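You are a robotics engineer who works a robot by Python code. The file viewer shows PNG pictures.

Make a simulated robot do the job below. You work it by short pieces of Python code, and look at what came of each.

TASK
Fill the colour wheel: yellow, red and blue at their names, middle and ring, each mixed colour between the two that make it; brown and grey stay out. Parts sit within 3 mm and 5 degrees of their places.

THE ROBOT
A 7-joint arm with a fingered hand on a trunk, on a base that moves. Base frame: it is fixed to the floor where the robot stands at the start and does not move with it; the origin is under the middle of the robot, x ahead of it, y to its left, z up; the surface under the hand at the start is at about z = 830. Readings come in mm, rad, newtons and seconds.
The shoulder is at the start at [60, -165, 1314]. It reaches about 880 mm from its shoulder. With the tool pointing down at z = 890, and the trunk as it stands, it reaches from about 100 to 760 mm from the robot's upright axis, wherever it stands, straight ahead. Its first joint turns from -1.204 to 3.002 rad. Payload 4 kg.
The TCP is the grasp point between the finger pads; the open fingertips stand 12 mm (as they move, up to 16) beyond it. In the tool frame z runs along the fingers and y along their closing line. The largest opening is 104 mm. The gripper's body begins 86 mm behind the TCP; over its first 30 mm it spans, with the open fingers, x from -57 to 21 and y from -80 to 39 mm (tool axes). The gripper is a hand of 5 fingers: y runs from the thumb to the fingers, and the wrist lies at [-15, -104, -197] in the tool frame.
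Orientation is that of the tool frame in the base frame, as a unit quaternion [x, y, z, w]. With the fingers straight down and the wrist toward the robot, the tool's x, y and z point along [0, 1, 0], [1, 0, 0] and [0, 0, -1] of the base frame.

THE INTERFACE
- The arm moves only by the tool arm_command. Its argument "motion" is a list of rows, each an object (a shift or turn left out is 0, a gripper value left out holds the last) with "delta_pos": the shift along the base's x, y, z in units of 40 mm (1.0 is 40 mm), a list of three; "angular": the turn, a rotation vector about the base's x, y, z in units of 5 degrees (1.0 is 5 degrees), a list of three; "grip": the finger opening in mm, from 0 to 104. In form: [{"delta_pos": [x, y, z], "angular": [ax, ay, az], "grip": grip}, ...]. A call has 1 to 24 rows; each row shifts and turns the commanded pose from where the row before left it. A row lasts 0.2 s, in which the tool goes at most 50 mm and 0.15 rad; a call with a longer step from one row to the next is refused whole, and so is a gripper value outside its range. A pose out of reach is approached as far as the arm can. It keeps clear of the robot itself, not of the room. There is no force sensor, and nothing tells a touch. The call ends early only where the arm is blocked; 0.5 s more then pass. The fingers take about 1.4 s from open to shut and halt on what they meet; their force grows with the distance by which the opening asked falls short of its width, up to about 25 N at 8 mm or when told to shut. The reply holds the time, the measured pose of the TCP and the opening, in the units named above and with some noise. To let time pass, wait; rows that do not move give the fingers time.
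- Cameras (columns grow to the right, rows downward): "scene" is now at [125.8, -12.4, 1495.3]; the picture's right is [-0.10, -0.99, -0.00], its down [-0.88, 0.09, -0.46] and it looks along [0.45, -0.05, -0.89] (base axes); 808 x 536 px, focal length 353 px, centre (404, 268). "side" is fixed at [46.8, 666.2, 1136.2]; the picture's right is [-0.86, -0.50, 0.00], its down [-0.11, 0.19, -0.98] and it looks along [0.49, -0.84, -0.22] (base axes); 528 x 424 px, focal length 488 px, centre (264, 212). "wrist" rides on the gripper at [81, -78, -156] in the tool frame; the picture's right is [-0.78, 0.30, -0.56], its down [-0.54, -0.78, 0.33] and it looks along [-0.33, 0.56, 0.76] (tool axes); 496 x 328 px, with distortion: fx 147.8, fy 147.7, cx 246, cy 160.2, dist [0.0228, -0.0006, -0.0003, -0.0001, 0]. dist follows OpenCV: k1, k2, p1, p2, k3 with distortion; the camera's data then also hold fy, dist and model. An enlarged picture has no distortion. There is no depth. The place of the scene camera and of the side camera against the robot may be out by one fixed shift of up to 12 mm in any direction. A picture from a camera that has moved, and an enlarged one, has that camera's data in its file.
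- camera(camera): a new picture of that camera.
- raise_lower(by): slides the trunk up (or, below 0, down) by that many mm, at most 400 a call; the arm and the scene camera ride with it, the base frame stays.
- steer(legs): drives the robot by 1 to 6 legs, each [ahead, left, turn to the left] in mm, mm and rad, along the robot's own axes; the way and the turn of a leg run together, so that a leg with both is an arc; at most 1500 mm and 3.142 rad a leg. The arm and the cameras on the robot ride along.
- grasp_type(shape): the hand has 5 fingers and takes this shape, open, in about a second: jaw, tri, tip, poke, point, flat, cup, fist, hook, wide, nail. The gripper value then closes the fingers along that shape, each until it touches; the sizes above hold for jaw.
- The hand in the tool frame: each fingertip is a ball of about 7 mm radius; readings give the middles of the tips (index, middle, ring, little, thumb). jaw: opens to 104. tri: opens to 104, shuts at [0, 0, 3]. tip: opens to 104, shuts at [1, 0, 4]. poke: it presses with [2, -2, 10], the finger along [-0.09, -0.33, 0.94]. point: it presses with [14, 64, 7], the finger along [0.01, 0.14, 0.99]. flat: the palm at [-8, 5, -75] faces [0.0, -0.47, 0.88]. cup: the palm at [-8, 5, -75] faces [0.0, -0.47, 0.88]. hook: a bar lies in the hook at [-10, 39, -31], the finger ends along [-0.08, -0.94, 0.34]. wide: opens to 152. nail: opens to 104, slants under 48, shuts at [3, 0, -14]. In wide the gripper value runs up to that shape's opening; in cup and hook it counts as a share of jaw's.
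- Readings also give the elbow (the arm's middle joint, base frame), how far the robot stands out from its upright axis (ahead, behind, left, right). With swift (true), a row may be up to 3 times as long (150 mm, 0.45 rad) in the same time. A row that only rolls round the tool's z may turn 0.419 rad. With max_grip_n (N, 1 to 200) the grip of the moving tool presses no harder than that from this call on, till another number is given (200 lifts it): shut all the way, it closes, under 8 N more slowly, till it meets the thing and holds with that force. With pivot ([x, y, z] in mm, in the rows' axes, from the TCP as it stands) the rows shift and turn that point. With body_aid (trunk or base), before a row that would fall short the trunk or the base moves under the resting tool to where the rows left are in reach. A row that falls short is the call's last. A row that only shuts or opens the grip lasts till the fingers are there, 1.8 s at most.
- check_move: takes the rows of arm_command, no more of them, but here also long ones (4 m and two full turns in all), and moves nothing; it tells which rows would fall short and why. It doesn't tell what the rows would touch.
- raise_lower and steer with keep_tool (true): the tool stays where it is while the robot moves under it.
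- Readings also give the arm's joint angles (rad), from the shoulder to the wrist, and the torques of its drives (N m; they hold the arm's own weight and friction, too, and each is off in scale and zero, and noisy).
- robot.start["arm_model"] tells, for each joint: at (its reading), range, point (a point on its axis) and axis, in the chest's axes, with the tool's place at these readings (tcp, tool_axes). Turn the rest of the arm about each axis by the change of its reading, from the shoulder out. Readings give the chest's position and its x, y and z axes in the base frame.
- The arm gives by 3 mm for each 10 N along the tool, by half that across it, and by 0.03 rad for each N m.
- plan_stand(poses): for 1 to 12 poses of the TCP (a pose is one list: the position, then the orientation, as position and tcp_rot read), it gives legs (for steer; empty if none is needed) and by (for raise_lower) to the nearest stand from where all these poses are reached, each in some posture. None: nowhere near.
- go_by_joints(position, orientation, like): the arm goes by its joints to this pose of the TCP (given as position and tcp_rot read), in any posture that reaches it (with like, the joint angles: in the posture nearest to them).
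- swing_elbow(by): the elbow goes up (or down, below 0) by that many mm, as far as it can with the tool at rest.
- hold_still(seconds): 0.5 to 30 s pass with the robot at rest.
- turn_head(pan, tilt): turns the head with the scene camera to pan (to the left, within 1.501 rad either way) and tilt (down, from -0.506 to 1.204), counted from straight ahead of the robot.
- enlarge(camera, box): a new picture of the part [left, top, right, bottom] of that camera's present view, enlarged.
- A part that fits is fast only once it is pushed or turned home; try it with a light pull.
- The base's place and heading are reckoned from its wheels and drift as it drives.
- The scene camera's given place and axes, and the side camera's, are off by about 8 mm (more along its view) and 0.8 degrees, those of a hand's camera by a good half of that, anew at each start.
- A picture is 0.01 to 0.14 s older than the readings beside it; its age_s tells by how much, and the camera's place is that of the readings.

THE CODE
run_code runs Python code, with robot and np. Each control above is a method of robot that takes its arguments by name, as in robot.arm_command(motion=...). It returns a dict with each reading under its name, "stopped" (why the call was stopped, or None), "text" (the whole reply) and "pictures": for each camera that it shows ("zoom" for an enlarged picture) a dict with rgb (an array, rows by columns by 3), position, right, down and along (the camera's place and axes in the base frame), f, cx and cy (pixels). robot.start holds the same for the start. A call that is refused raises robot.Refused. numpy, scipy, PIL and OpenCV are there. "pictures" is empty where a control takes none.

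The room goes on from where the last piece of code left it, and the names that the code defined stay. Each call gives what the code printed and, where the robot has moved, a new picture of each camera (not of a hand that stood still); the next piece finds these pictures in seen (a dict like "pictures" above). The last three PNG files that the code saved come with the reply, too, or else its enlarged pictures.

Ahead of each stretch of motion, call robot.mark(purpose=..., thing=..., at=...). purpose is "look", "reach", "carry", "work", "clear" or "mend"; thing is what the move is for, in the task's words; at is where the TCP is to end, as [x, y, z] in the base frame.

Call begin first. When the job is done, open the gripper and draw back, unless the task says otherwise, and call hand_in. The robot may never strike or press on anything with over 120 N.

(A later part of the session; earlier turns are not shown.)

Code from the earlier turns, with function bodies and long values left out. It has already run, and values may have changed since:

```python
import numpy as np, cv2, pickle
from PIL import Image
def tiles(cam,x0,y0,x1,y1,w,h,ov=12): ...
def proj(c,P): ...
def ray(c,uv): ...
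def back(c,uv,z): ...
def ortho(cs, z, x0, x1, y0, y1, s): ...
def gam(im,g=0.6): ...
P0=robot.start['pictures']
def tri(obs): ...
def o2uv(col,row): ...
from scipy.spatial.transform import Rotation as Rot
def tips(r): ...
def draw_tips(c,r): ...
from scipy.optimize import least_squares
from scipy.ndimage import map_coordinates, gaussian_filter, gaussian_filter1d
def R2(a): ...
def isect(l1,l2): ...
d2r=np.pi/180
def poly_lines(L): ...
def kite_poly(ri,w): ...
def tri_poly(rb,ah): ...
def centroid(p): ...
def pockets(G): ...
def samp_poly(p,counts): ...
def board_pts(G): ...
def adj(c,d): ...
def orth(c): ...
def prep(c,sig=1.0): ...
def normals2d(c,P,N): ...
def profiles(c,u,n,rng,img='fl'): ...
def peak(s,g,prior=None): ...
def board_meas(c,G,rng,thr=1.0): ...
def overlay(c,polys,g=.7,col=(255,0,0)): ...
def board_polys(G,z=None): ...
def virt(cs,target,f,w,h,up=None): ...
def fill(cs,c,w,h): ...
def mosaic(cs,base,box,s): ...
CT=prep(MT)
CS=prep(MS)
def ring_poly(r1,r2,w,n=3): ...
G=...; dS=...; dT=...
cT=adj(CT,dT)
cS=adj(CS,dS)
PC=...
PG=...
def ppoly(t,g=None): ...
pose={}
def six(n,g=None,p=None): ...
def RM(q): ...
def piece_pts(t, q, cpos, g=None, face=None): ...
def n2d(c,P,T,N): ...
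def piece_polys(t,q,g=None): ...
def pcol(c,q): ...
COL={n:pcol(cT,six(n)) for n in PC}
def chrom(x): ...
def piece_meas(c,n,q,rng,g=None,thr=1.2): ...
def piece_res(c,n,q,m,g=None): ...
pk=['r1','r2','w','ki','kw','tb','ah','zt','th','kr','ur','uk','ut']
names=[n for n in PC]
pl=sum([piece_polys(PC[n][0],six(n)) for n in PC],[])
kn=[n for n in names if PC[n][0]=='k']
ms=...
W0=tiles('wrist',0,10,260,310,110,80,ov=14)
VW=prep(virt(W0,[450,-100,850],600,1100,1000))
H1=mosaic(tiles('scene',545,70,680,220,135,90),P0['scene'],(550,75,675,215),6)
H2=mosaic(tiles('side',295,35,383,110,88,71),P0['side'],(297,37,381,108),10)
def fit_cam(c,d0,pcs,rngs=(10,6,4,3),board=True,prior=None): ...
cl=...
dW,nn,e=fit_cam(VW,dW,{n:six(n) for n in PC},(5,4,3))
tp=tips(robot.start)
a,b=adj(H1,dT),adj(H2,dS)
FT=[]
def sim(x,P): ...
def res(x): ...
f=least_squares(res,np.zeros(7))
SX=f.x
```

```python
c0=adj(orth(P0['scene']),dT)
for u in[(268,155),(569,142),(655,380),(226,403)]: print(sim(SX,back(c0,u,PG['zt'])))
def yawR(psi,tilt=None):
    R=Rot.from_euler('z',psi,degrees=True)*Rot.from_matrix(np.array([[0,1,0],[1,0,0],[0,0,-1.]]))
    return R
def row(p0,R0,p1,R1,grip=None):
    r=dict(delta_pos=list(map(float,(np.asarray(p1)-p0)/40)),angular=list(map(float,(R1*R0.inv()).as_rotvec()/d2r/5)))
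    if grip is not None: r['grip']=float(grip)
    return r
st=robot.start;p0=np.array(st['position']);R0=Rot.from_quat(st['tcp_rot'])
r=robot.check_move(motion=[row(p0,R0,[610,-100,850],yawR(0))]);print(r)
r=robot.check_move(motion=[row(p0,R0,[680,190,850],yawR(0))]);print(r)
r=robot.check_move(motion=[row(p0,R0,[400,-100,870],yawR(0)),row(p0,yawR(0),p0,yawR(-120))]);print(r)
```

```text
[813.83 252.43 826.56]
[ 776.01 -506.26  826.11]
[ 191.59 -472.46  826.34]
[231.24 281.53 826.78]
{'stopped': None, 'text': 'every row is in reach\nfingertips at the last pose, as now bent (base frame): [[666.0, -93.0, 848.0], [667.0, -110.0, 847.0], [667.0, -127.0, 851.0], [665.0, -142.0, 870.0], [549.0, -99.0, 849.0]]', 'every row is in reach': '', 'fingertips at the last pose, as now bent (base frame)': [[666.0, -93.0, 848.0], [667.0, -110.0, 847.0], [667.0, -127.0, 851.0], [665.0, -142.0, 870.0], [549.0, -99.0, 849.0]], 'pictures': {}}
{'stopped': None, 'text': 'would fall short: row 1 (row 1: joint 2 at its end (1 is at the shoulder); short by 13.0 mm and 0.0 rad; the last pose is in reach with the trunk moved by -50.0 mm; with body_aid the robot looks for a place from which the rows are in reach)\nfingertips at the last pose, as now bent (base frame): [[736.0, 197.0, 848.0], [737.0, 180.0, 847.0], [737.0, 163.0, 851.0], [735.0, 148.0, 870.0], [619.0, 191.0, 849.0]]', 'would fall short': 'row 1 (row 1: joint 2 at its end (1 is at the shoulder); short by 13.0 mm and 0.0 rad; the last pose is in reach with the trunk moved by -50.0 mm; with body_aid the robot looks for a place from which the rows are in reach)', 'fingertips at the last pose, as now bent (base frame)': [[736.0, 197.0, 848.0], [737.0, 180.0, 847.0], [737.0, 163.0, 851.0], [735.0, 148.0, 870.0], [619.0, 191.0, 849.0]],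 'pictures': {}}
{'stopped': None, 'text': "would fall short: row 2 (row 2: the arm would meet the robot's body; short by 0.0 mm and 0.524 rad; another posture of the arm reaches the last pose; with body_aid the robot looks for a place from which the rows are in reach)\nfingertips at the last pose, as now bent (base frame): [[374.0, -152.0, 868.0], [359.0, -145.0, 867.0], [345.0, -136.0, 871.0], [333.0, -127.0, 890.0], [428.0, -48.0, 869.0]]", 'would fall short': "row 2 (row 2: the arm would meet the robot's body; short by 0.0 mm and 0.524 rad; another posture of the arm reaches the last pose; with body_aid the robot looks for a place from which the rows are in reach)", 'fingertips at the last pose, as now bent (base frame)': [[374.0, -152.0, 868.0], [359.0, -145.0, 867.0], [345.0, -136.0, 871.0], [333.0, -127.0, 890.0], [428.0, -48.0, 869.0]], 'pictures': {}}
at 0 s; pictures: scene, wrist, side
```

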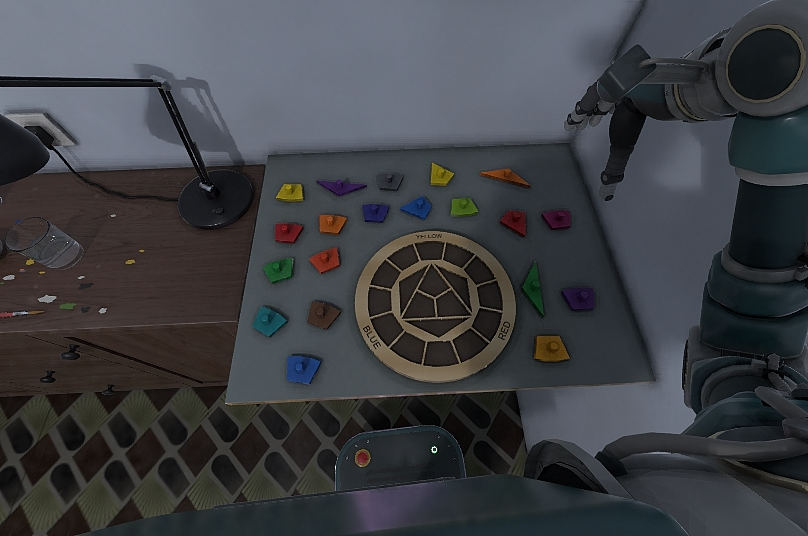

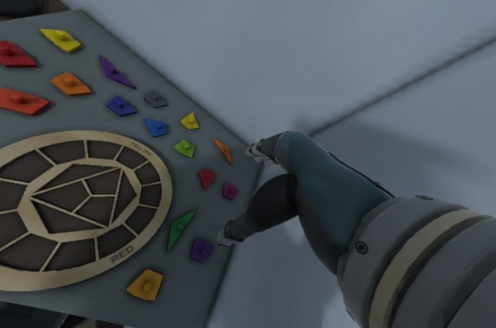

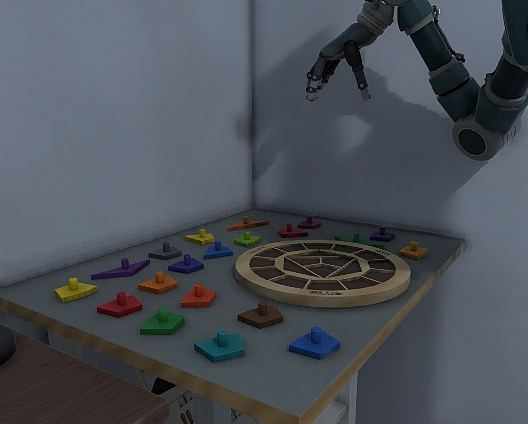

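```python
Image.fromarray(gam(cv2.resize(P0['scene']['rgb'],None,fx=2,fy=2,interpolation=cv2.INTER_CUBIC),.6)).save('a.png')
Image.fromarray(gam(cv2.resize(P0['side']['rgb'],None,fx=2.5,fy=2.5,interpolation=cv2.INTER_CUBIC),.6)).save('b.png')
```

```text
at 0 s; pictures: a.png, b.png
```

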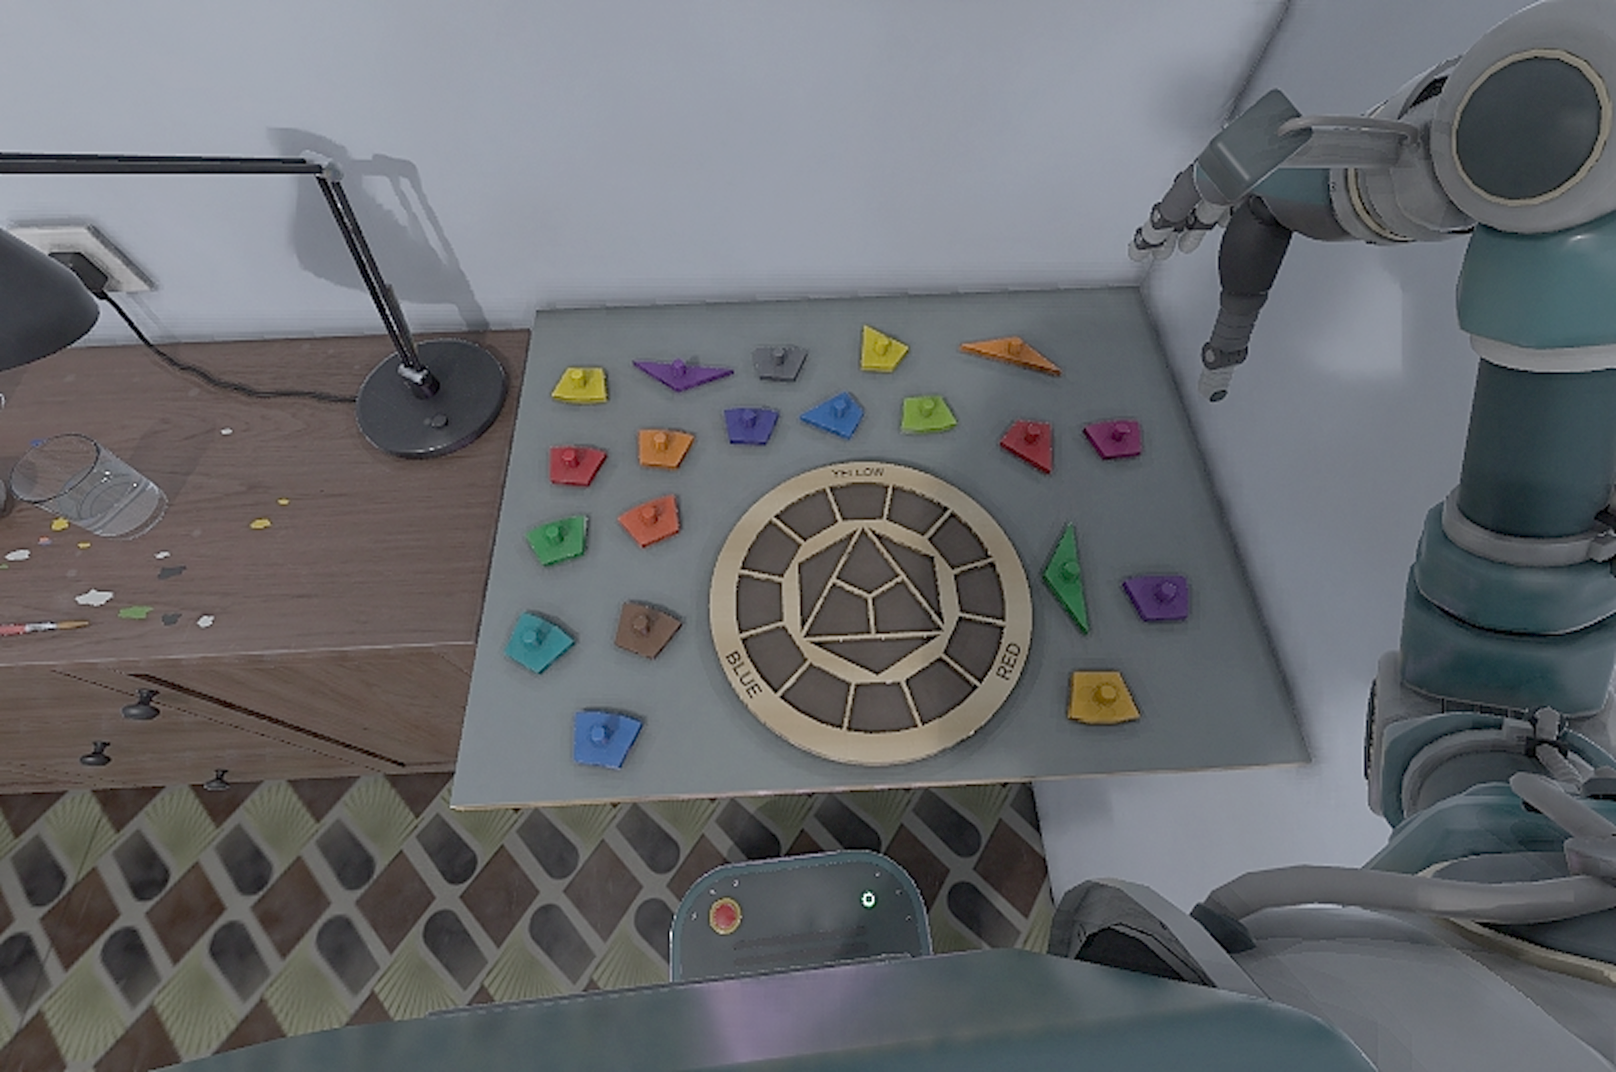

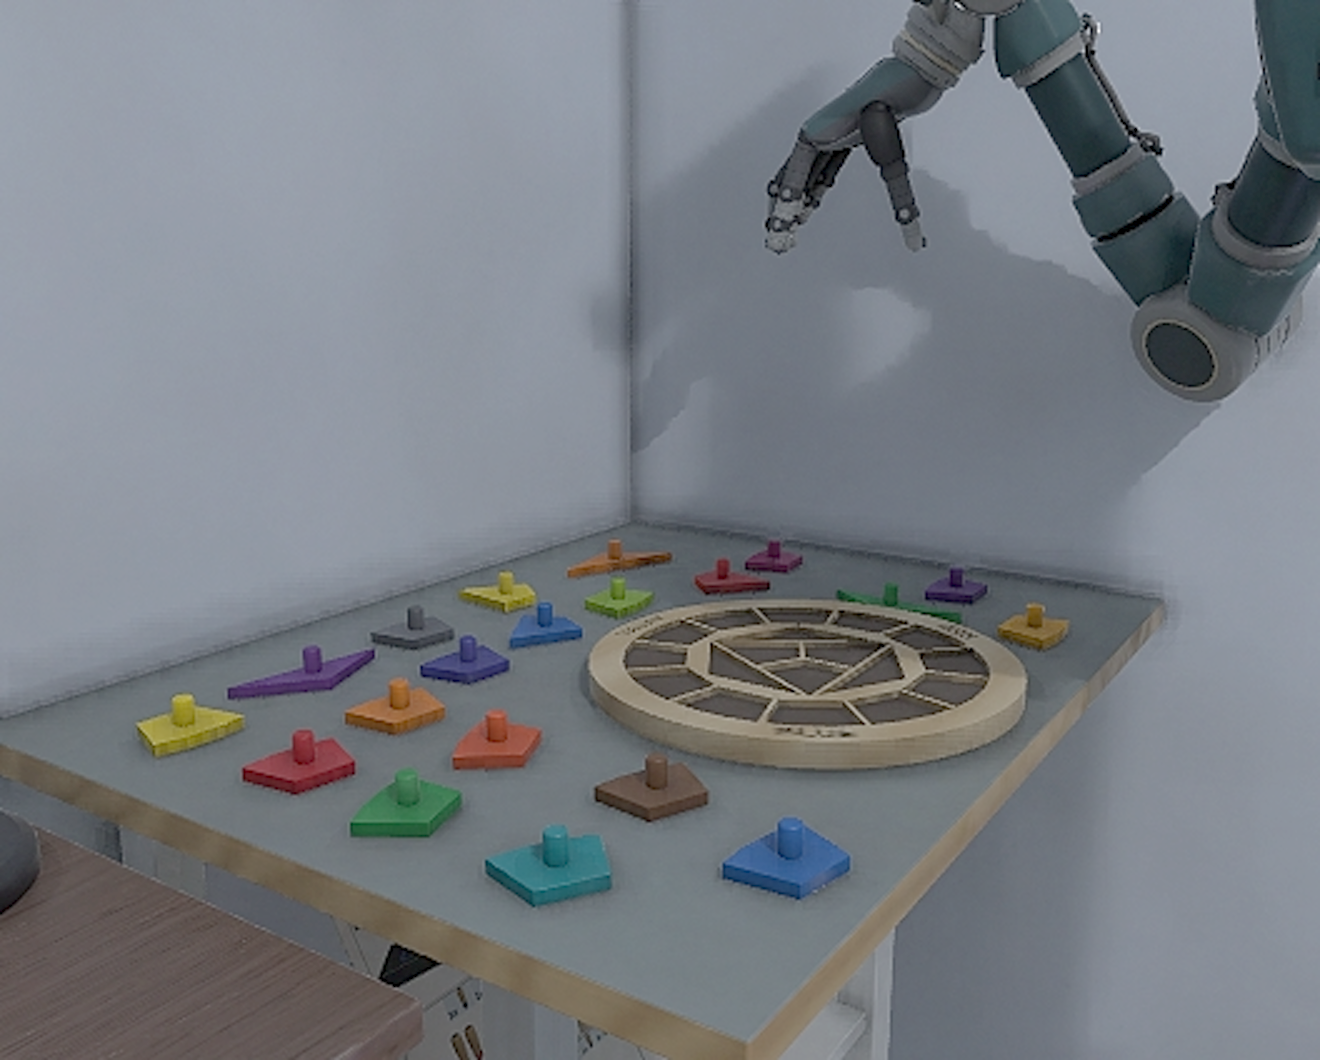

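```python
Z=robot.enlarge(camera='scene',box=[470,370,605,460])['pictures']['zoom'];Image.fromarray(gam(Z['rgb'])).save('a.png')
Z2=robot.enlarge(camera='scene',box=[500,0,725,150])['pictures']['zoom'];Image.fromarray(gam(Z2['rgb'])).save('b.png')
cs0=adj(orth(P0['side']),dS)
for u in[(517,392),(526,450)]: print(sim(SX,back(c0,u,850-845.4/0.978)))
# vertical corner: side column at (252,100); scene point (617,57)
def vline(c,u): d=ray(c,np.array(u,float));return c['position'][:2],d[:2]
(a,da),(b,db)=vline(cs0,(252.5,100)),vline(c0,(617,57))
t=np.linalg.solve(np.c_[da,-db],b-a);print(sim(SX,np.r_[a+da*t[0],1000]))
AM=st['arm_model'];AT=np.array(AM['at']);AP=np.array(AM['point']);AX=np.array(AM['axis']);AX/=np.linalg.norm(AX,axis=1)[:,None];RG=np.array(AM['range'])
TA=np.array(AM['tool_axes']).T;U,_,V=np.linalg.svd(TA);TA=U@V
def rodr(a,t):
    K=np.array([[0,-a[2],a[1]],[a[2],0,-a[0]],[-a[1],a[0],0]]);return np.eye(3)+np.sin(t)*K+(1-np.cos(t))*K@K
def fk(q,ch):
    R=np.eye(3);t=np.array(ch,float);pts=[];axs=[]
    for i in range(7):
        pts.append(R@AP[i]+t);axs.append(R@AX[i])
        Ri=rodr(AX[i],q[i]-AT[i]);t=t+R@(AP[i]-Ri@AP[i]);R=R@Ri
    return R@np.array(AM['tcp'])+t,R@TA,np.array(pts),np.array(axs)
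p,R,pts,axs=fk(st['joint angles'],st['chest position']);print(p,R,pts)
p,R,pts,axs=fk(np.zeros(7),[0,0,0]);print(p,R,pts,axs)
```

```text
[ 289.58 -481.51   -0.61]
[  85.23 -463.54   -0.53]
[ 777.84 -515.02  991.75]
[ 431.32 -286.82 1143.6 ] [[ 0.  1.  0.]
 [ 1. -0. -0.]
 [-0.  0. -1.]] [[  58.6   -94.3  1314.2 ]
 [  58.6  -164.3  1314.4 ]
 [  84.32 -230.49 1241.19]
 [ 161.66 -388.37 1079.5 ]
 [ 224.83 -368.5  1160.21]
 [ 326.04 -300.76 1340.49]
 [ 359.33 -301.06 1296.65]]
[  24.   -148.65 -880.04] [[-0.   0.8 -0.6]
 [ 1.  -0.  -0. ]
 [-0.  -0.6 -0.8]] [[  57.9   -90.9     0.3 ]
 [  57.89 -160.9     0.5 ]
 [  58.09 -161.25 -101.48]
 [  78.45 -161.9  -339.48]
 [  58.58 -162.29 -441.97]
 [  58.95 -162.88 -659.53]
 [  58.99 -163.11 -714.57]] [[ 0. -1.  0.]
 [-1.  0. -0.]
 [ 0. -0. -1.]
 [-0. -1.  0.]
 [ 0. -0. -1.]
 [-0. -1.  0.]
 [ 0. -0. -1.]]
at 0 s; pictures: a.png, b.png
```

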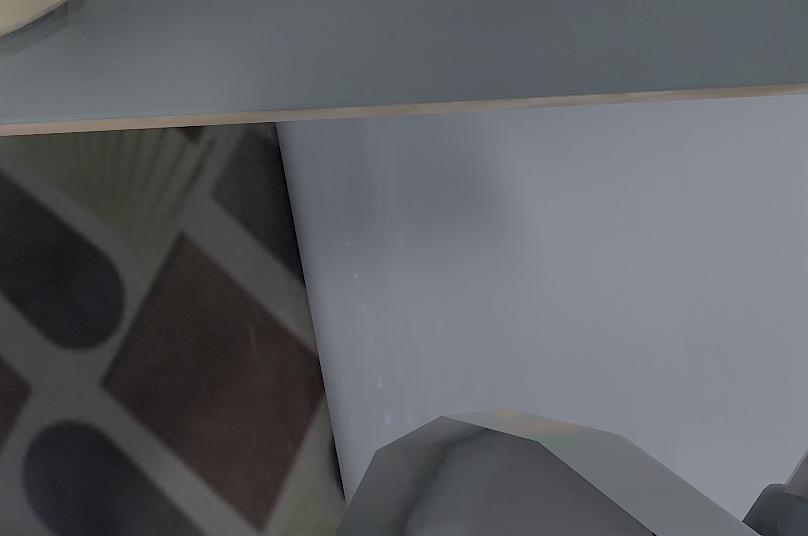

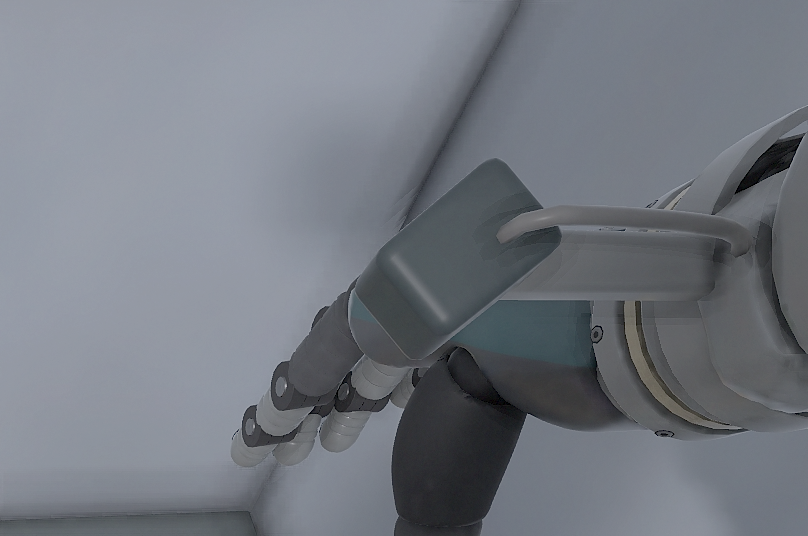

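```python
import time
def wrap(a): return (a+180)%360-180
def goal(n):
    t,k=PC[n][:2]
    a=G['phi']+(-30*k if t=='r' else -120*(k-12) if t=='k' else -60-120*(k-15));r=PG['u'+t]
    return np.array([G['bx']+r*np.cos(a*d2r),G['by']+r*np.sin(a*d2r),wrap(a)])
todo=[n for n in PC if PC[n][1]>=0]
for n in todo: print(n,sim(SX,np.r_[pose[n][:2],850]),sim(SX,np.r_[goal(n)[:2],850]),round(wrap(goal(n)[2]-pose[n][2])))
def chk(ways,sh):
    rows=[];p=p0.copy();R=R0;ps=0
    for q,psi in ways:
        q=np.asarray(q)-sh;k=int(abs(psi-ps)//100)+1
        pa=p.copy()
        for j in range(1,k+1):
            qq=pa+(q-pa)*j/k;RR=yawR(ps+(psi-ps)*j/k);rows.append(row(p,R,qq,RR));p=qq;R=RR
        ps=psi
    r=robot.check_move(motion=rows)
    return r.get('would fall short')
t0=time.time()
sh=np.array([0,150,0])
for P in([380,-104,860],[272,-98,860],[487,-110,860]):
    for psi in(-120,-90,-60,-30,0,30,60,90,120,150,180):
        print(P,psi,chk([([450,-100,950],0),(P,psi)],sh))
print(time.time()-t0)
```

```text
yellow [682.45 187.65 845.45] [ 487.51 -110.21  845.33] -175
yellow-orange [ 263.84 -301.91  845.29] [ 470.17 -163.22  845.31] 153
orange [583.98  94.93 845.42] [ 428.64 -200.46  845.3 ] -50
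red-orange [493.21 106.84 845.46] [ 374.06 -211.95  845.31] -113
red [571.73 191.09 845.49] [ 321.05 -194.61  845.34] -111
red-violet [ 543.42 -403.1   845.13] [ 283.81 -153.09  845.38] -154
violet [ 355.28 -389.08  845.21] [272.32 -98.51 845.41] 180
blue-violet [604.56  -1.99 845.36] [289.66 -45.5  845.44] 156
blue [274.37 150.61 845.56] [331.18  -8.26 845.45] 131
blue-green [371.12 216.79 845.57] [385.76   3.23 845.44] 121
green [480.55 202.77 845.52] [438.78 -14.11 845.41] 42
yellow-green [ 598.42 -200.88  845.24] [476.02 -55.63 845.37] -154
yellow kite [ 693.68 -164.76  845.23] [ 409.92 -105.99  845.36] -22
red kite [ 551.18 -307.42  845.19] [ 363.5  -129.53  845.36] 41
blue kite [ 607.64 -103.53  845.29] [366.32 -77.56 845.39] 29
orange triangle [ 676.88 -318.46  845.14] [ 404.46 -152.77  845.33] -38
violet triangle [686.1   73.4  845.37] [ 325.72 -101.41  845.39] 9
green triangle [ 386.2  -304.29  845.25] [409.56 -58.9  845.39] -25
[380, -104, 860] -120 None
[380, -104, 860] -90 None
[380, -104, 860] -60 None
[380, -104, 860] -30 None
[380, -104, 860] 0 None
[380, -104, 860] 30 None
[380, -104, 860] 60 None
[380, -104, 860] 90 None
[380, -104, 860] 120 None
[380, -104, 860] 150 None
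[380, -104, 860] 180 None
[272, -98, 860] -120 None
[272, -98, 860] -90 None
[272, -98, 860] -60 None
[272, -98, 860] -30 None
[272, -98, 860] 0 None
[272, -98, 860] 30 None
[272, -98, 860] 60 None
[272, -98, 860] 90 None
[272, -98, 860] 120 None
[272, -98, 860] 150 None
[272, -98, 860] 180 None
[487, -110, 860] -120 None
[487, -110, 860] -90 None
[487, -110, 860] -60 None
[487, -110, 860] -30 None
[487, -110, 860] 0 None
[487, -110, 860] 30 None
[487, -110, 860] 60 None
[487, -110, 860] 90 None
[487, -110, 860] 120 None
[487, -110, 860] 150 None
[487, -110, 860] 180 None
5.016507148742676
at 0 s; pictures: scene, wrist, side
```

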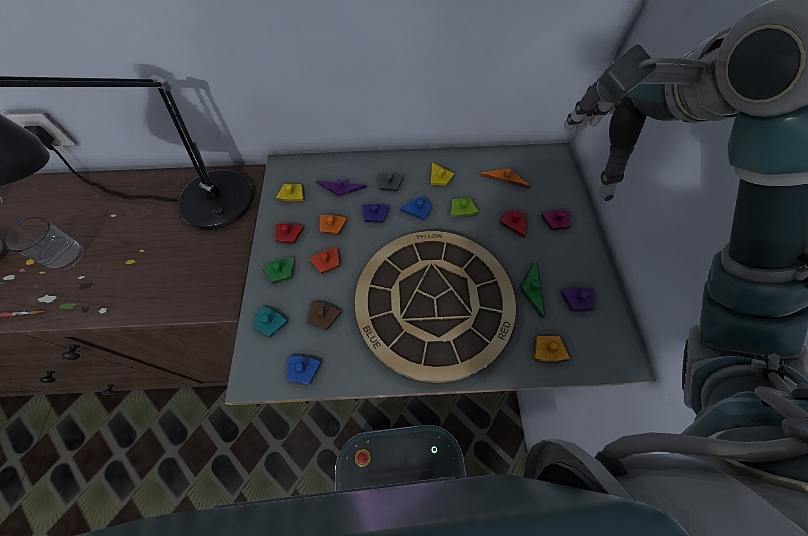

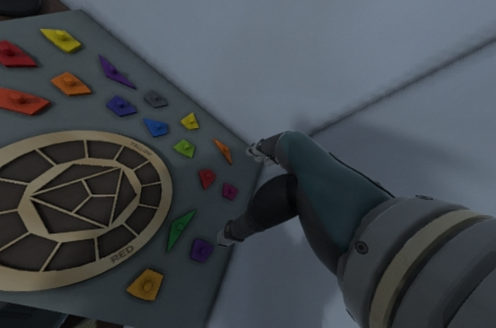

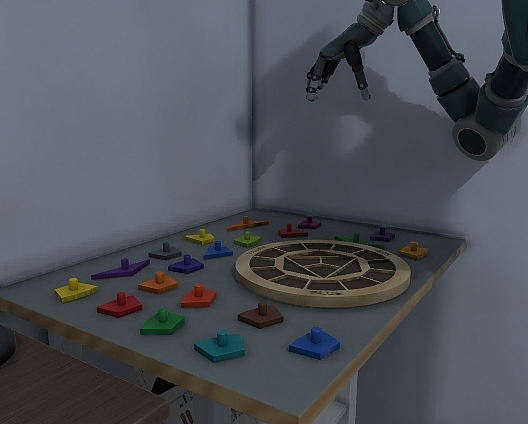

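```python
PS=list(range(-120,181,30));print(' '*16,PS)
for n in todo:
    P=sim(SX,np.r_[pose[n][:2],855]);s=''
    for psi in PS:
        e=chk([([450,-100,950],0),(P+[0,0,60],psi),(P,psi)],sh);s+='  .  ' if e is None else '  X  '
    print('%-16s'%n,s,round(wrap(goal(n)[2]-pose[n][2])))
```

```text
[-120, -90, -60, -30, 0, 30, 60, 90, 120, 150, 180]
yellow             X    X    X    .    .    .    .    X    X    X    X   -175
yellow-orange      .    .    .    .    .    .    .    .    .    .    .   153
orange             X    .    .    .    .    .    .    .    .    X    X   -50
red-orange         X    X    .    .    .    .    .    .    .    .    .   -113
red                X    X    .    .    .    .    .    .    .    X    X   -111
red-violet         .    .    .    .    .    .    X    X    X    X    X   -154
violet             .    .    .    .    .    .    .    .    .    .    X   180
blue-violet        .    .    .    .    .    .    .    .    X    X    X   156
blue               X    X    X    .    .    .    .    .    .    .    .   131
blue-green         X    X    X    .    .    .    .    .    .    .    .   121
green              X    X    X    .    .    .    .    .    .    .    .   42
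yellow-green       .    .    .    .    .    .    .    X    X    X    X   -154
yellow kite        X    X    .    .    .    .    X    X    X    X    X   -22
red kite           .    .    .    .    .    .    .    X    X    X    X   41
blue kite          .    .    .    .    .    .    .    .    X    X    X   29
orange triangle    X    X    .    .    .    X    X    X    X    X    X   -38
violet triangle    X    X    .    .    .    .    .    X    X    X    X   9
green triangle     .    .    .    .    .    .    .    .    .    .    X   -25
at 0 s; pictures: scene, wrist, side
```

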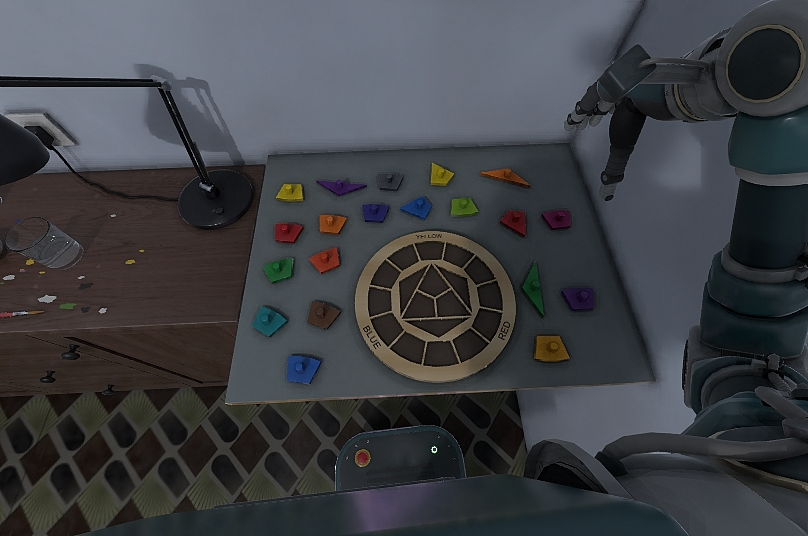

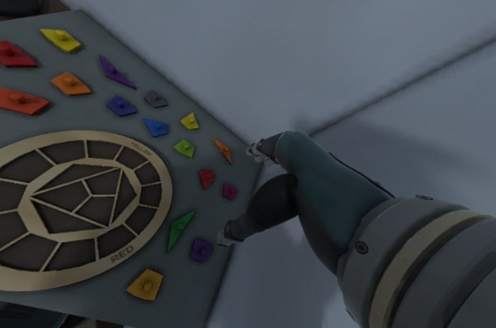

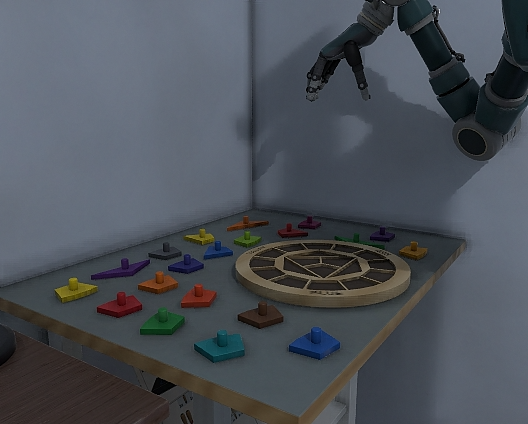

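```python
OBS=[dict(r=st,cam=adj(VW,dW),tag='start')]
robot.mark(purpose='reach',thing='yellow middle piece',at=[435,-150,1140])
r=robot.steer(legs=[[0,140,0]]);print(r['text'])
r=robot.grasp_type(shape='tri');print(r['text']);last=r
```

```text
time: 2.0
position: [433.2, -149.3, 1140.0]
tcp_rot: [0.707, 0.707, 0.0, -0.001]
gripper_width: 103.7
shape: jaw
fingertips: [[5.8, 58.3, 3.3], [-11.2, 59.6, 3.4], [-28.3, 59.2, 0.0], [-43.3, 56.9, -18.9], [0.6, -58.5, 2.4]]
joint angles: [0.333, 0.703, 0.236, 2.316, 0.81, -1.96, 0.337]
joint torques: [7.55, 9.19, 3.55, 3.04, -0.33, 0.84, 0.13]
elbow: [163.5, -246.9, 1075.1]
trunk travel left (down, up): [-809.0, 101.0]
robot x, y, heading: [-3.5, 144.0, 0.001]
stands out: [510.0, 240.0, 240.0, 468.0]
chest position: [1.3, 139.6, 1313.4]
chest axes: [[1.0, 0.0001, -0.0016], [-0.0001, 1.0, 0.0031], [0.0016, -0.0031, 1.0]]
head pan, tilt: [-0.105, 1.094]
time: 2.9
position: [433.2, -149.0, 1140.0]
tcp_rot: [0.707, 0.707, 0.0, -0.001]
gripper_width: 102.4
shape: tri
fingertips: [[7.5, 58.3, 2.8], [-9.2, 59.4, 4.3], [-24.9, -7.0, -52.0], [-37.0, -8.5, -56.3], [0.6, -58.5, 2.4]]
joint angles: [0.335, 0.703, 0.236, 2.316, 0.808, -1.96, 0.339]
joint torques: [8.01, 9.16, 3.09, 3.4, -0.42, 0.78, 0.13]
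elbow: [163.5, -246.9, 1075.1]
trunk travel left (down, up): [-809.0, 101.0]
robot x, y, heading: [-3.5, 144.1, 0.001]
stands out: [510.0, 240.0, 240.0, 468.0]
chest position: [1.3, 139.8, 1313.4]
chest axes: [[1.0, 0.0, -0.0015], [0.0, 1.0, 0.0031], [0.0015, -0.0031, 1.0]]
head pan, tilt: [-0.105, 1.094]
at 3 s; pictures: scene, wrist, side
```

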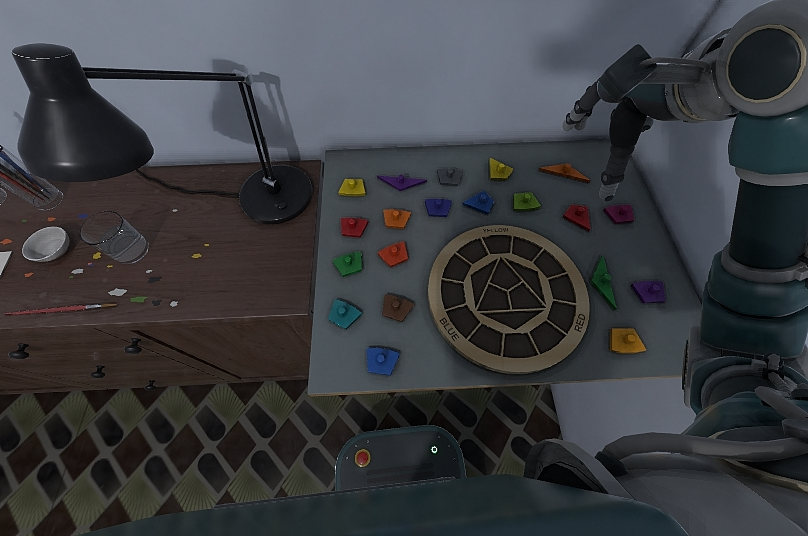

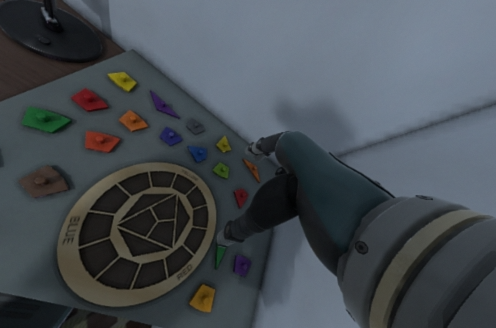

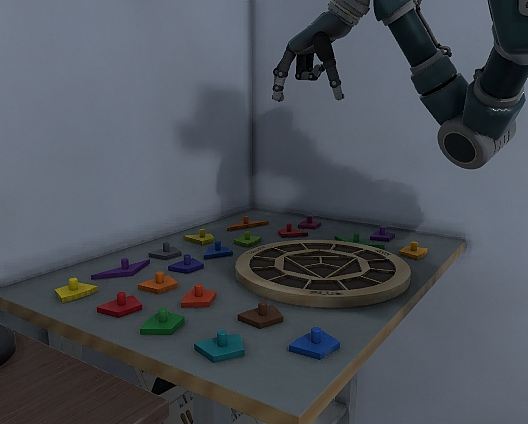

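```python
def same(ts):
    for t in ts[1:]:
        for k in('position','right','down','along'): t[k]=ts[0][k]
    return ts
def wrist_mosaic(box=(0,0,300,328),w=124,h=82):
    ts=same(tiles('wrist',*box,w,h,ov=10))
    return prep(mosaic(ts,P0['wrist'],(box[0]+8*(box[0]==0),box[1],box[2],box[3]),4))
def cam2T(c): T=np.eye(4);T[:3,:3]=np.array([c['right'],c['down'],c['along']]).T;T[:3,3]=c['position'];return T
def setT(c,T): c=dict(c);c['right'],c['down'],c['along']=T[:3,:3].T;c['position']=T[:3,3].copy();return c
def rT(r): T=np.eye(4);T[:3,:3]=Rot.from_quat(r['tcp_rot']).as_matrix();T[:3,3]=r['position'];return T
def simT(x,T): T=T.copy();T[:3,3]=sim(x,T[:3,3]);T[:3,:3]=Rot.from_rotvec(x[3:6]*d2r).as_matrix()@T[:3,:3];return T
def isim(x,P):
    o=np.array([400,-100,850.]);return (np.asarray(P)-o-x[:3])@Rot.from_rotvec(x[3:6]*d2r).as_matrix()/(1+x[6]/100)+o
def isimT(x,T): T=T.copy();T[:3,3]=isim(x,T[:3,3]);T[:3,:3]=Rot.from_rotvec(x[3:6]*d2r).as_matrix().T@T[:3,:3];return T
inv=np.linalg.inv
# true wrist camera (table frame) at start, relative to the reported one
Tw0=cam2T(adj(orth(W0[0]),dW));Tn0=cam2T(orth(W0[0]))
DX=inv(Tn0)@simT(SX,Tw0);print(DX)
t0=time.time();M1=wrist_mosaic();print(time.time()-t0)
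Tn1=cam2T(M1);c=setT(M1,isimT(SX,Tn1@DX))
d,nn,e=fit_cam(c,np.zeros(6),{n:six(n) for n in PC},(14,8,5,3));print(d,nn,e,time.time()-t0)
Tw1=cam2T(adj(c,d));print(Tw1[:3,3]-Tw0[:3,3],Tn1[:3,3]-Tn0[:3,3])
Image.fromarray(overlay(adj(c,d),board_polys(G)+sum([piece_polys(PC[n][0],six(n)) for n in PC],[]))).save('a.png')
T1=same(tiles('scene',300,130,700,400,135,90));MT1=prep(mosaic(T1,P0['scene'],(300,130,700,400),6))
d0=dT.copy();d0[:3]=isim(SX,MT1['position'])-isim(SX,CT['position'])-(MT1['position']-CT['position'])
dT1,nn,e=fit_cam(MT1,d0,{n:six(n) for n in PC},(14,8,5,3));print(d0,dT1,nn,e,MT1['position']-CT['position'])
print(cam2T(MT1),cam2T(CT))
```

```text
[[ 1.   -0.    0.    4.76]
 [ 0.    1.    0.01 -1.86]
 [-0.   -0.01  1.   -2.11]
 [ 0.    0.    0.    1.  ]]
9.966972351074219
[-0.6   0.55  0.17  0.03  0.11  0.12] 1216 0.23352960899163178 10.27936053276062
[  0.78 145.77   0.19] [  1.  142.1   0.1]
[ 0.35  3.15 -0.09  0.13 -0.36  0.  ] [ 0.7   3.2   0.08  0.14 -0.35  0.01] 1418 0.15553227832143968 [ -0.4 142.8   0. ]
[[  -0.1    -0.88    0.45  125.4 ]
 [  -0.99    0.09   -0.05  130.4 ]
 [  -0.     -0.46   -0.89 1495.3 ]
 [   0.      0.      0.      1.  ]] [[  -0.1    -0.88    0.45  125.8 ]
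 [  -0.99    0.09   -0.05  -12.4 ]
 [  -0.     -0.46   -0.89 1495.3 ]
 [   0.      0.      0.      1.  ]]
at 3 s; pictures: a.png
```

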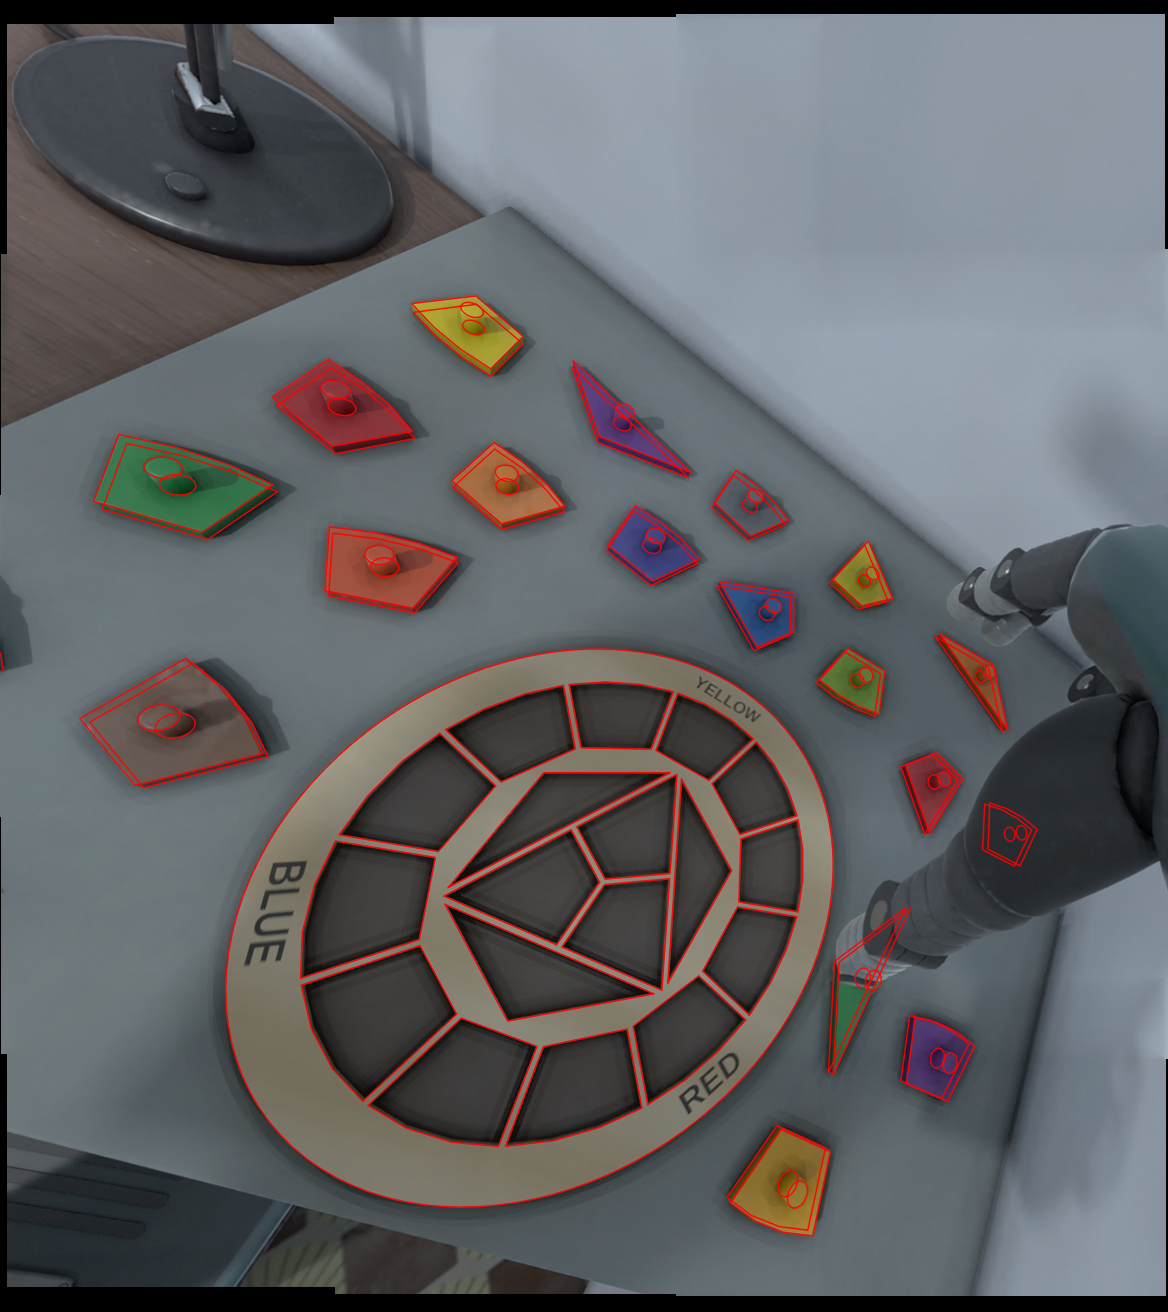

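```python
s=1+SX[6]/100
TS=simT(SX,cam2T(adj(CS,dS)))           # side camera, true pose
TT=simT(SX,cam2T(adj(MT1,dT1)));DT=inv(cam2T(MT1))@TT
TW=simT(SX,Tw1);DX=inv(Tn1)@TW
b=sim(SX,[G['bx'],G['by'],850]);zt=sim(SX,[G['bx'],G['by'],PG['zt']])[2]
for k in('R','r1','r2','w','ki','kw','tb','ah'): G[k]=float(G[k]*s)
G.update(bx=b[0],by=b[1],zb=b[2],phi=G['phi']+SX[5])
for k in PG: PG[k]=float(PG[k]*s)
PG['zt']=zt
for n in pose: pose[n]=np.r_[sim(SX,np.r_[pose[n][:2],835])[:2],pose[n][2]+SX[5]]
# the table stays level: take the small tilt of SX out of the cameras
def untilt(T):
    Rr=Rot.from_rotvec(np.r_[-SX[3:5],0]*d2r).as_matrix();T=T.copy();T[:3,3]=Rr@(T[:3,3]-b)+b;T[:3,:3]=Rr@T[:3,:3];return T
TS,TT,TW=map(untilt,(TS,TT,TW));DT=inv(cam2T(MT1))@TT;DX=inv(Tn1)@TW
allp={n:six(n) for n in PC}
for c,T in((CS,TS),(MT1,TT),(M1,TW)): print(fit_cam(setT(c,T),np.zeros(6),allp,(3,3)))
print(G,PG)
XN=inv(rT(st))@Tn0;print(XN,inv(rT(last))@Tn1)
XN[:3,3]=[81,-78,-156]
X=XN@DX    # camera in tool
print(TW@inv(X),rT(last))
# pocket depth from the side view: lower edges of far walls
cS=setT(CS,TS);P,N=board_pts(G);k=np.where((((cS['position']-P)*N).sum(1)/np.linalg.norm((cS['position']-P)[:,:2],axis=1)>.7))[0];k=k[k<len(P)-120]
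zs=np.arange(2,9,.1);prof=[np.median(map_coordinates(cS['fl'][...,0],(proj(cS,P[k]-[0,0,z])-.5)[:,::-1].T,order=1)) for z in zs]
print('depth',zs[np.argmin(np.gradient(prof))])
```

```text
(array([ 0.04,  0.02,  0.08,  0.  ,  0.  , -0.  ]), 1487, np.float64(0.14221849914851295))
(array([ 0.01, -0.02,  0.02,  0.  ,  0.  ,  0.  ]), 1419, np.float64(0.15735580829792223))
(array([ 0.02, -0.01,  0.01,  0.  ,  0.  ,  0.  ]), 1213, np.float64(0.22750148575138554))
{'bx': np.float64(379.91344019830314), 'by': np.float64(-104.36075280278746), 'zb': np.float64(845.372166665485), 'phi': np.float64(-3.1121258507480953), 'R': 154.1293647813295, 'r1': 83.87737645132405, 'r2': 130.25997230258798, 'w': 1.5647648926828723, 'ki': 38.50974504117708, 'kw': 1.5706120853933228, 'tb': 41.639169980229894, 'ah': 67.82737257548487} {'r1': 84.9605717543504, 'r2': 129.56933631542304, 'w': 2.491621297981513, 'ki': 37.74960187551482, 'kw': 2.4874051559813926, 'tb': 42.51487970338046, 'ah': 67.32703804689623, 'zt': np.float64(826.4958981220021), 'th': 8.398386795280917, 'kr': 6.439658423171315, 'kh': 17.612055807614265, 'ur': 107.75157076681013, 'uk': 30.051324176876445, 'ut': 54.27614073119414}
[[  -0.78   -0.54   -0.33   80.82]
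 [   0.3    -0.78    0.56  -77.72]
 [  -0.56    0.33    0.76 -154.78]
 [   0.      0.      0.      1.  ]] [[  -0.78   -0.53   -0.33   81.72]
 [   0.3    -0.78    0.56  -75.12]
 [  -0.56    0.33    0.76 -155.08]
 [   0.      0.      0.      1.  ]]
[[   0.      1.     -0.    435.96]
 [   1.     -0.      0.   -148.39]
 [   0.     -0.     -1.   1139.07]
 [   0.      0.      0.      1.  ]] [[   0.     1.    -0.   433.2]
 [   1.     0.     0.  -149. ]
 [   0.    -0.    -1.  1140. ]
 [   0.     0.     0.     1. ]]
depth 4.900000000000002
at 3 s; pictures: none, as the robot has not moved
```

```python
ZF=G['zb']-4.9
def S(t): t=np.clip(t,0,1);return .5-.5*np.cos(np.pi*t)
def Sx(t,a=.3):
    # trapezoid speed with soft ramps
    tt=np.linspace(0,1,401);v=np.minimum(S(tt/a),S((1-tt)/a));c=np.r_[0,np.cumsum((v[1:]+v[:-1])/2)];return np.interp(t,tt,c/c[-1])
def Tof(p,psi): T=np.eye(4);T[:3,:3]=yawR(psi).as_matrix();T[:3,3]=p;return T
def psi_of(T,near=0): return near+wrap(np.degrees(np.arctan2(T[1,1],T[0,1]))-near)
def mkrows(Ts,grips=None):
    rows=[]
    for i in range(1,len(Ts)):
        rows.append(row(Ts[i-1][:3,3],Rot.from_matrix(Ts[i-1][:3,:3]),Ts[i][:3,3],Rot.from_matrix(Ts[i][:3,:3]),None if grips is None else grips[i]))
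    return rows
def is_swift(rows): return any(np.linalg.norm(r['delta_pos'])*40>49.5 or np.linalg.norm(r['angular'])*5*d2r>.149 for r in rows)
def send(rows,**k):
    global last
    if is_swift(rows): k['swift']=True
    last=robot.arm_command(motion=rows,**k)
    print('t',last['time'],'pos',last['position'],'q',last['joint angles'],'w',last['gripper_width'],'elbow',last['elbow'],'stop',last['stopped'],'swift' if k.get('swift') else '')
    if 'short' in last['text']: print(last['text'])
    return last
cur=TW@inv(X);CMD=Tof(cur[:3,3],0);PSI=0.
tg=np.r_[pose['yellow kite'][:2],882]
N=11;Ts=[];gr=[]
for i in range(N+1):
    t=i/N;p=CMD[:3,3]+(tg-CMD[:3,3])*np.array([Sx(t/.9),Sx(t/.9),Sx(t)]);Ts.append(Tof(p,0));gr.append(102+(36-102)*min(1,t/.7))
rows=mkrows(Ts,gr);print(is_swift(rows),robot.check_move(motion=rows)['text'])
robot.mark(purpose='reach',thing='yellow middle piece',at=list(map(float,np.r_[tg[:2],848])))
r=send(rows);CMD=Ts[-1];print(r['text'])
```

```text
True every row is in reach
fingertips at the last pose, as now bent (base frame): [[748.0, -155.0, 881.0], [749.0, -172.0, 880.0], [684.0, -188.0, 936.0], [682.0, -200.0, 940.0], [631.0, -163.0, 882.0]]
t 6.3 pos [691.6, -162.3, 884.0] q [0.656, 0.461, -0.302, 1.049, 0.538, -0.986, 0.01] w 35.2 elbow [263.0, -164.3, 1082.7] stop None swift
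time: 6.3
position: [691.6, -162.3, 884.0]
tcp_rot: [0.707, 0.707, 0.0, -0.001]
gripper_width: 35.2
shape: tri
fingertips: [[9.0, 25.4, 3.9], [-8.9, 24.8, 3.9], [-24.3, -6.2, -55.2], [-36.6, -8.1, -62.2], [0.1, -26.4, 2.6]]
joint angles: [0.656, 0.461, -0.302, 1.049, 0.538, -0.986, 0.01]
joint torques: [13.82, 6.67, 3.52, 7.63, 0.08, 0.7, 0.18]
elbow: [263.0, -164.3, 1082.7]
joints allow a turn about the tool's z of: [1.571, -0.873]
trunk travel left (down, up): [-809.0, 101.0]
robot x, y, heading: [-3.5, 144.1, 0.001]
stands out: [752.0, 240.0, 240.0, 385.0]
chest position: [3.6, 139.7, 1314.4]
chest axes: [[1.0, 0.0001, -0.0029], [-0.0001, 1.0, 0.0028], [0.0029, -0.0028, 1.0]]
head pan, tilt: [-0.105, 1.094]
at 6 s; pictures: scene, wrist, side
```

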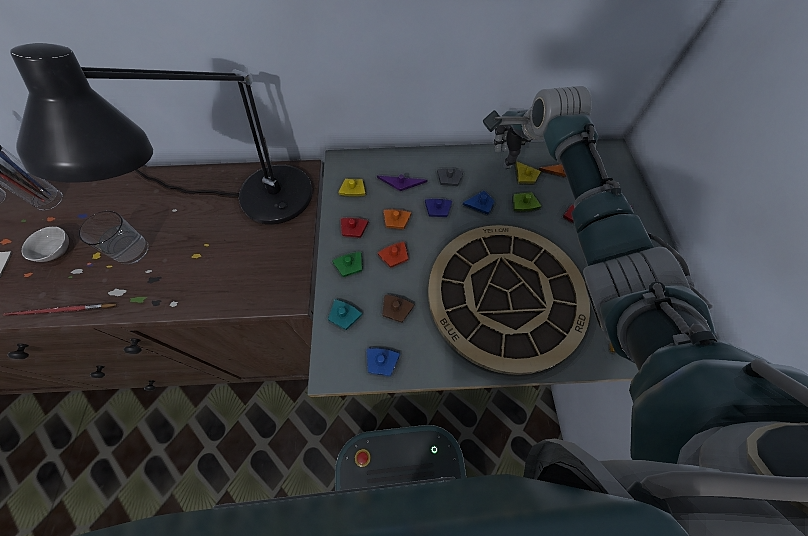

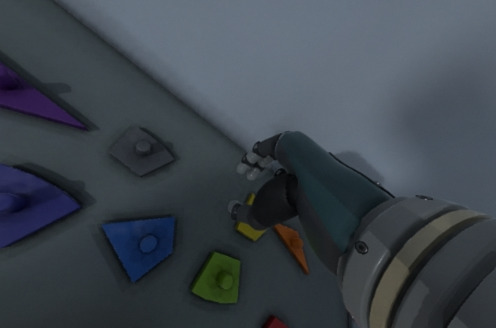

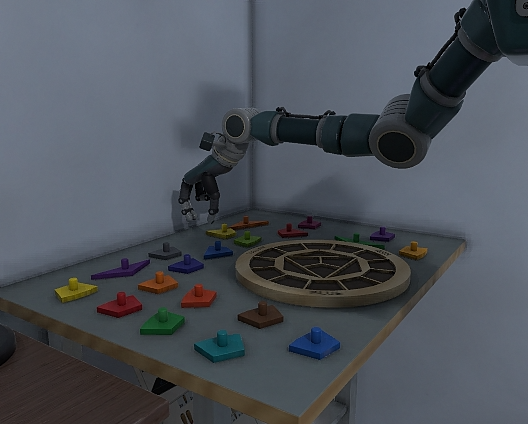

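```python
Z=robot.enlarge(camera='side',box=[170,175,280,263])['pictures']['zoom']
Z2=robot.enlarge(camera='scene',box=[450,120,585,210])['pictures']['zoom']
M2=wrist_mosaic((0,0,330,328))
Image.fromarray(gam(cv2.resize(Z['rgb'],None,fx=2,fy=2,interpolation=cv2.INTER_CUBIC))).save('a.png');Image.fromarray(gam(Z2['rgb'])).save('b.png');Image.fromarray(gam(M2['rgb'])).save('c.png')
```

```text
at 6 s; pictures: a.png, b.png, c.png
```

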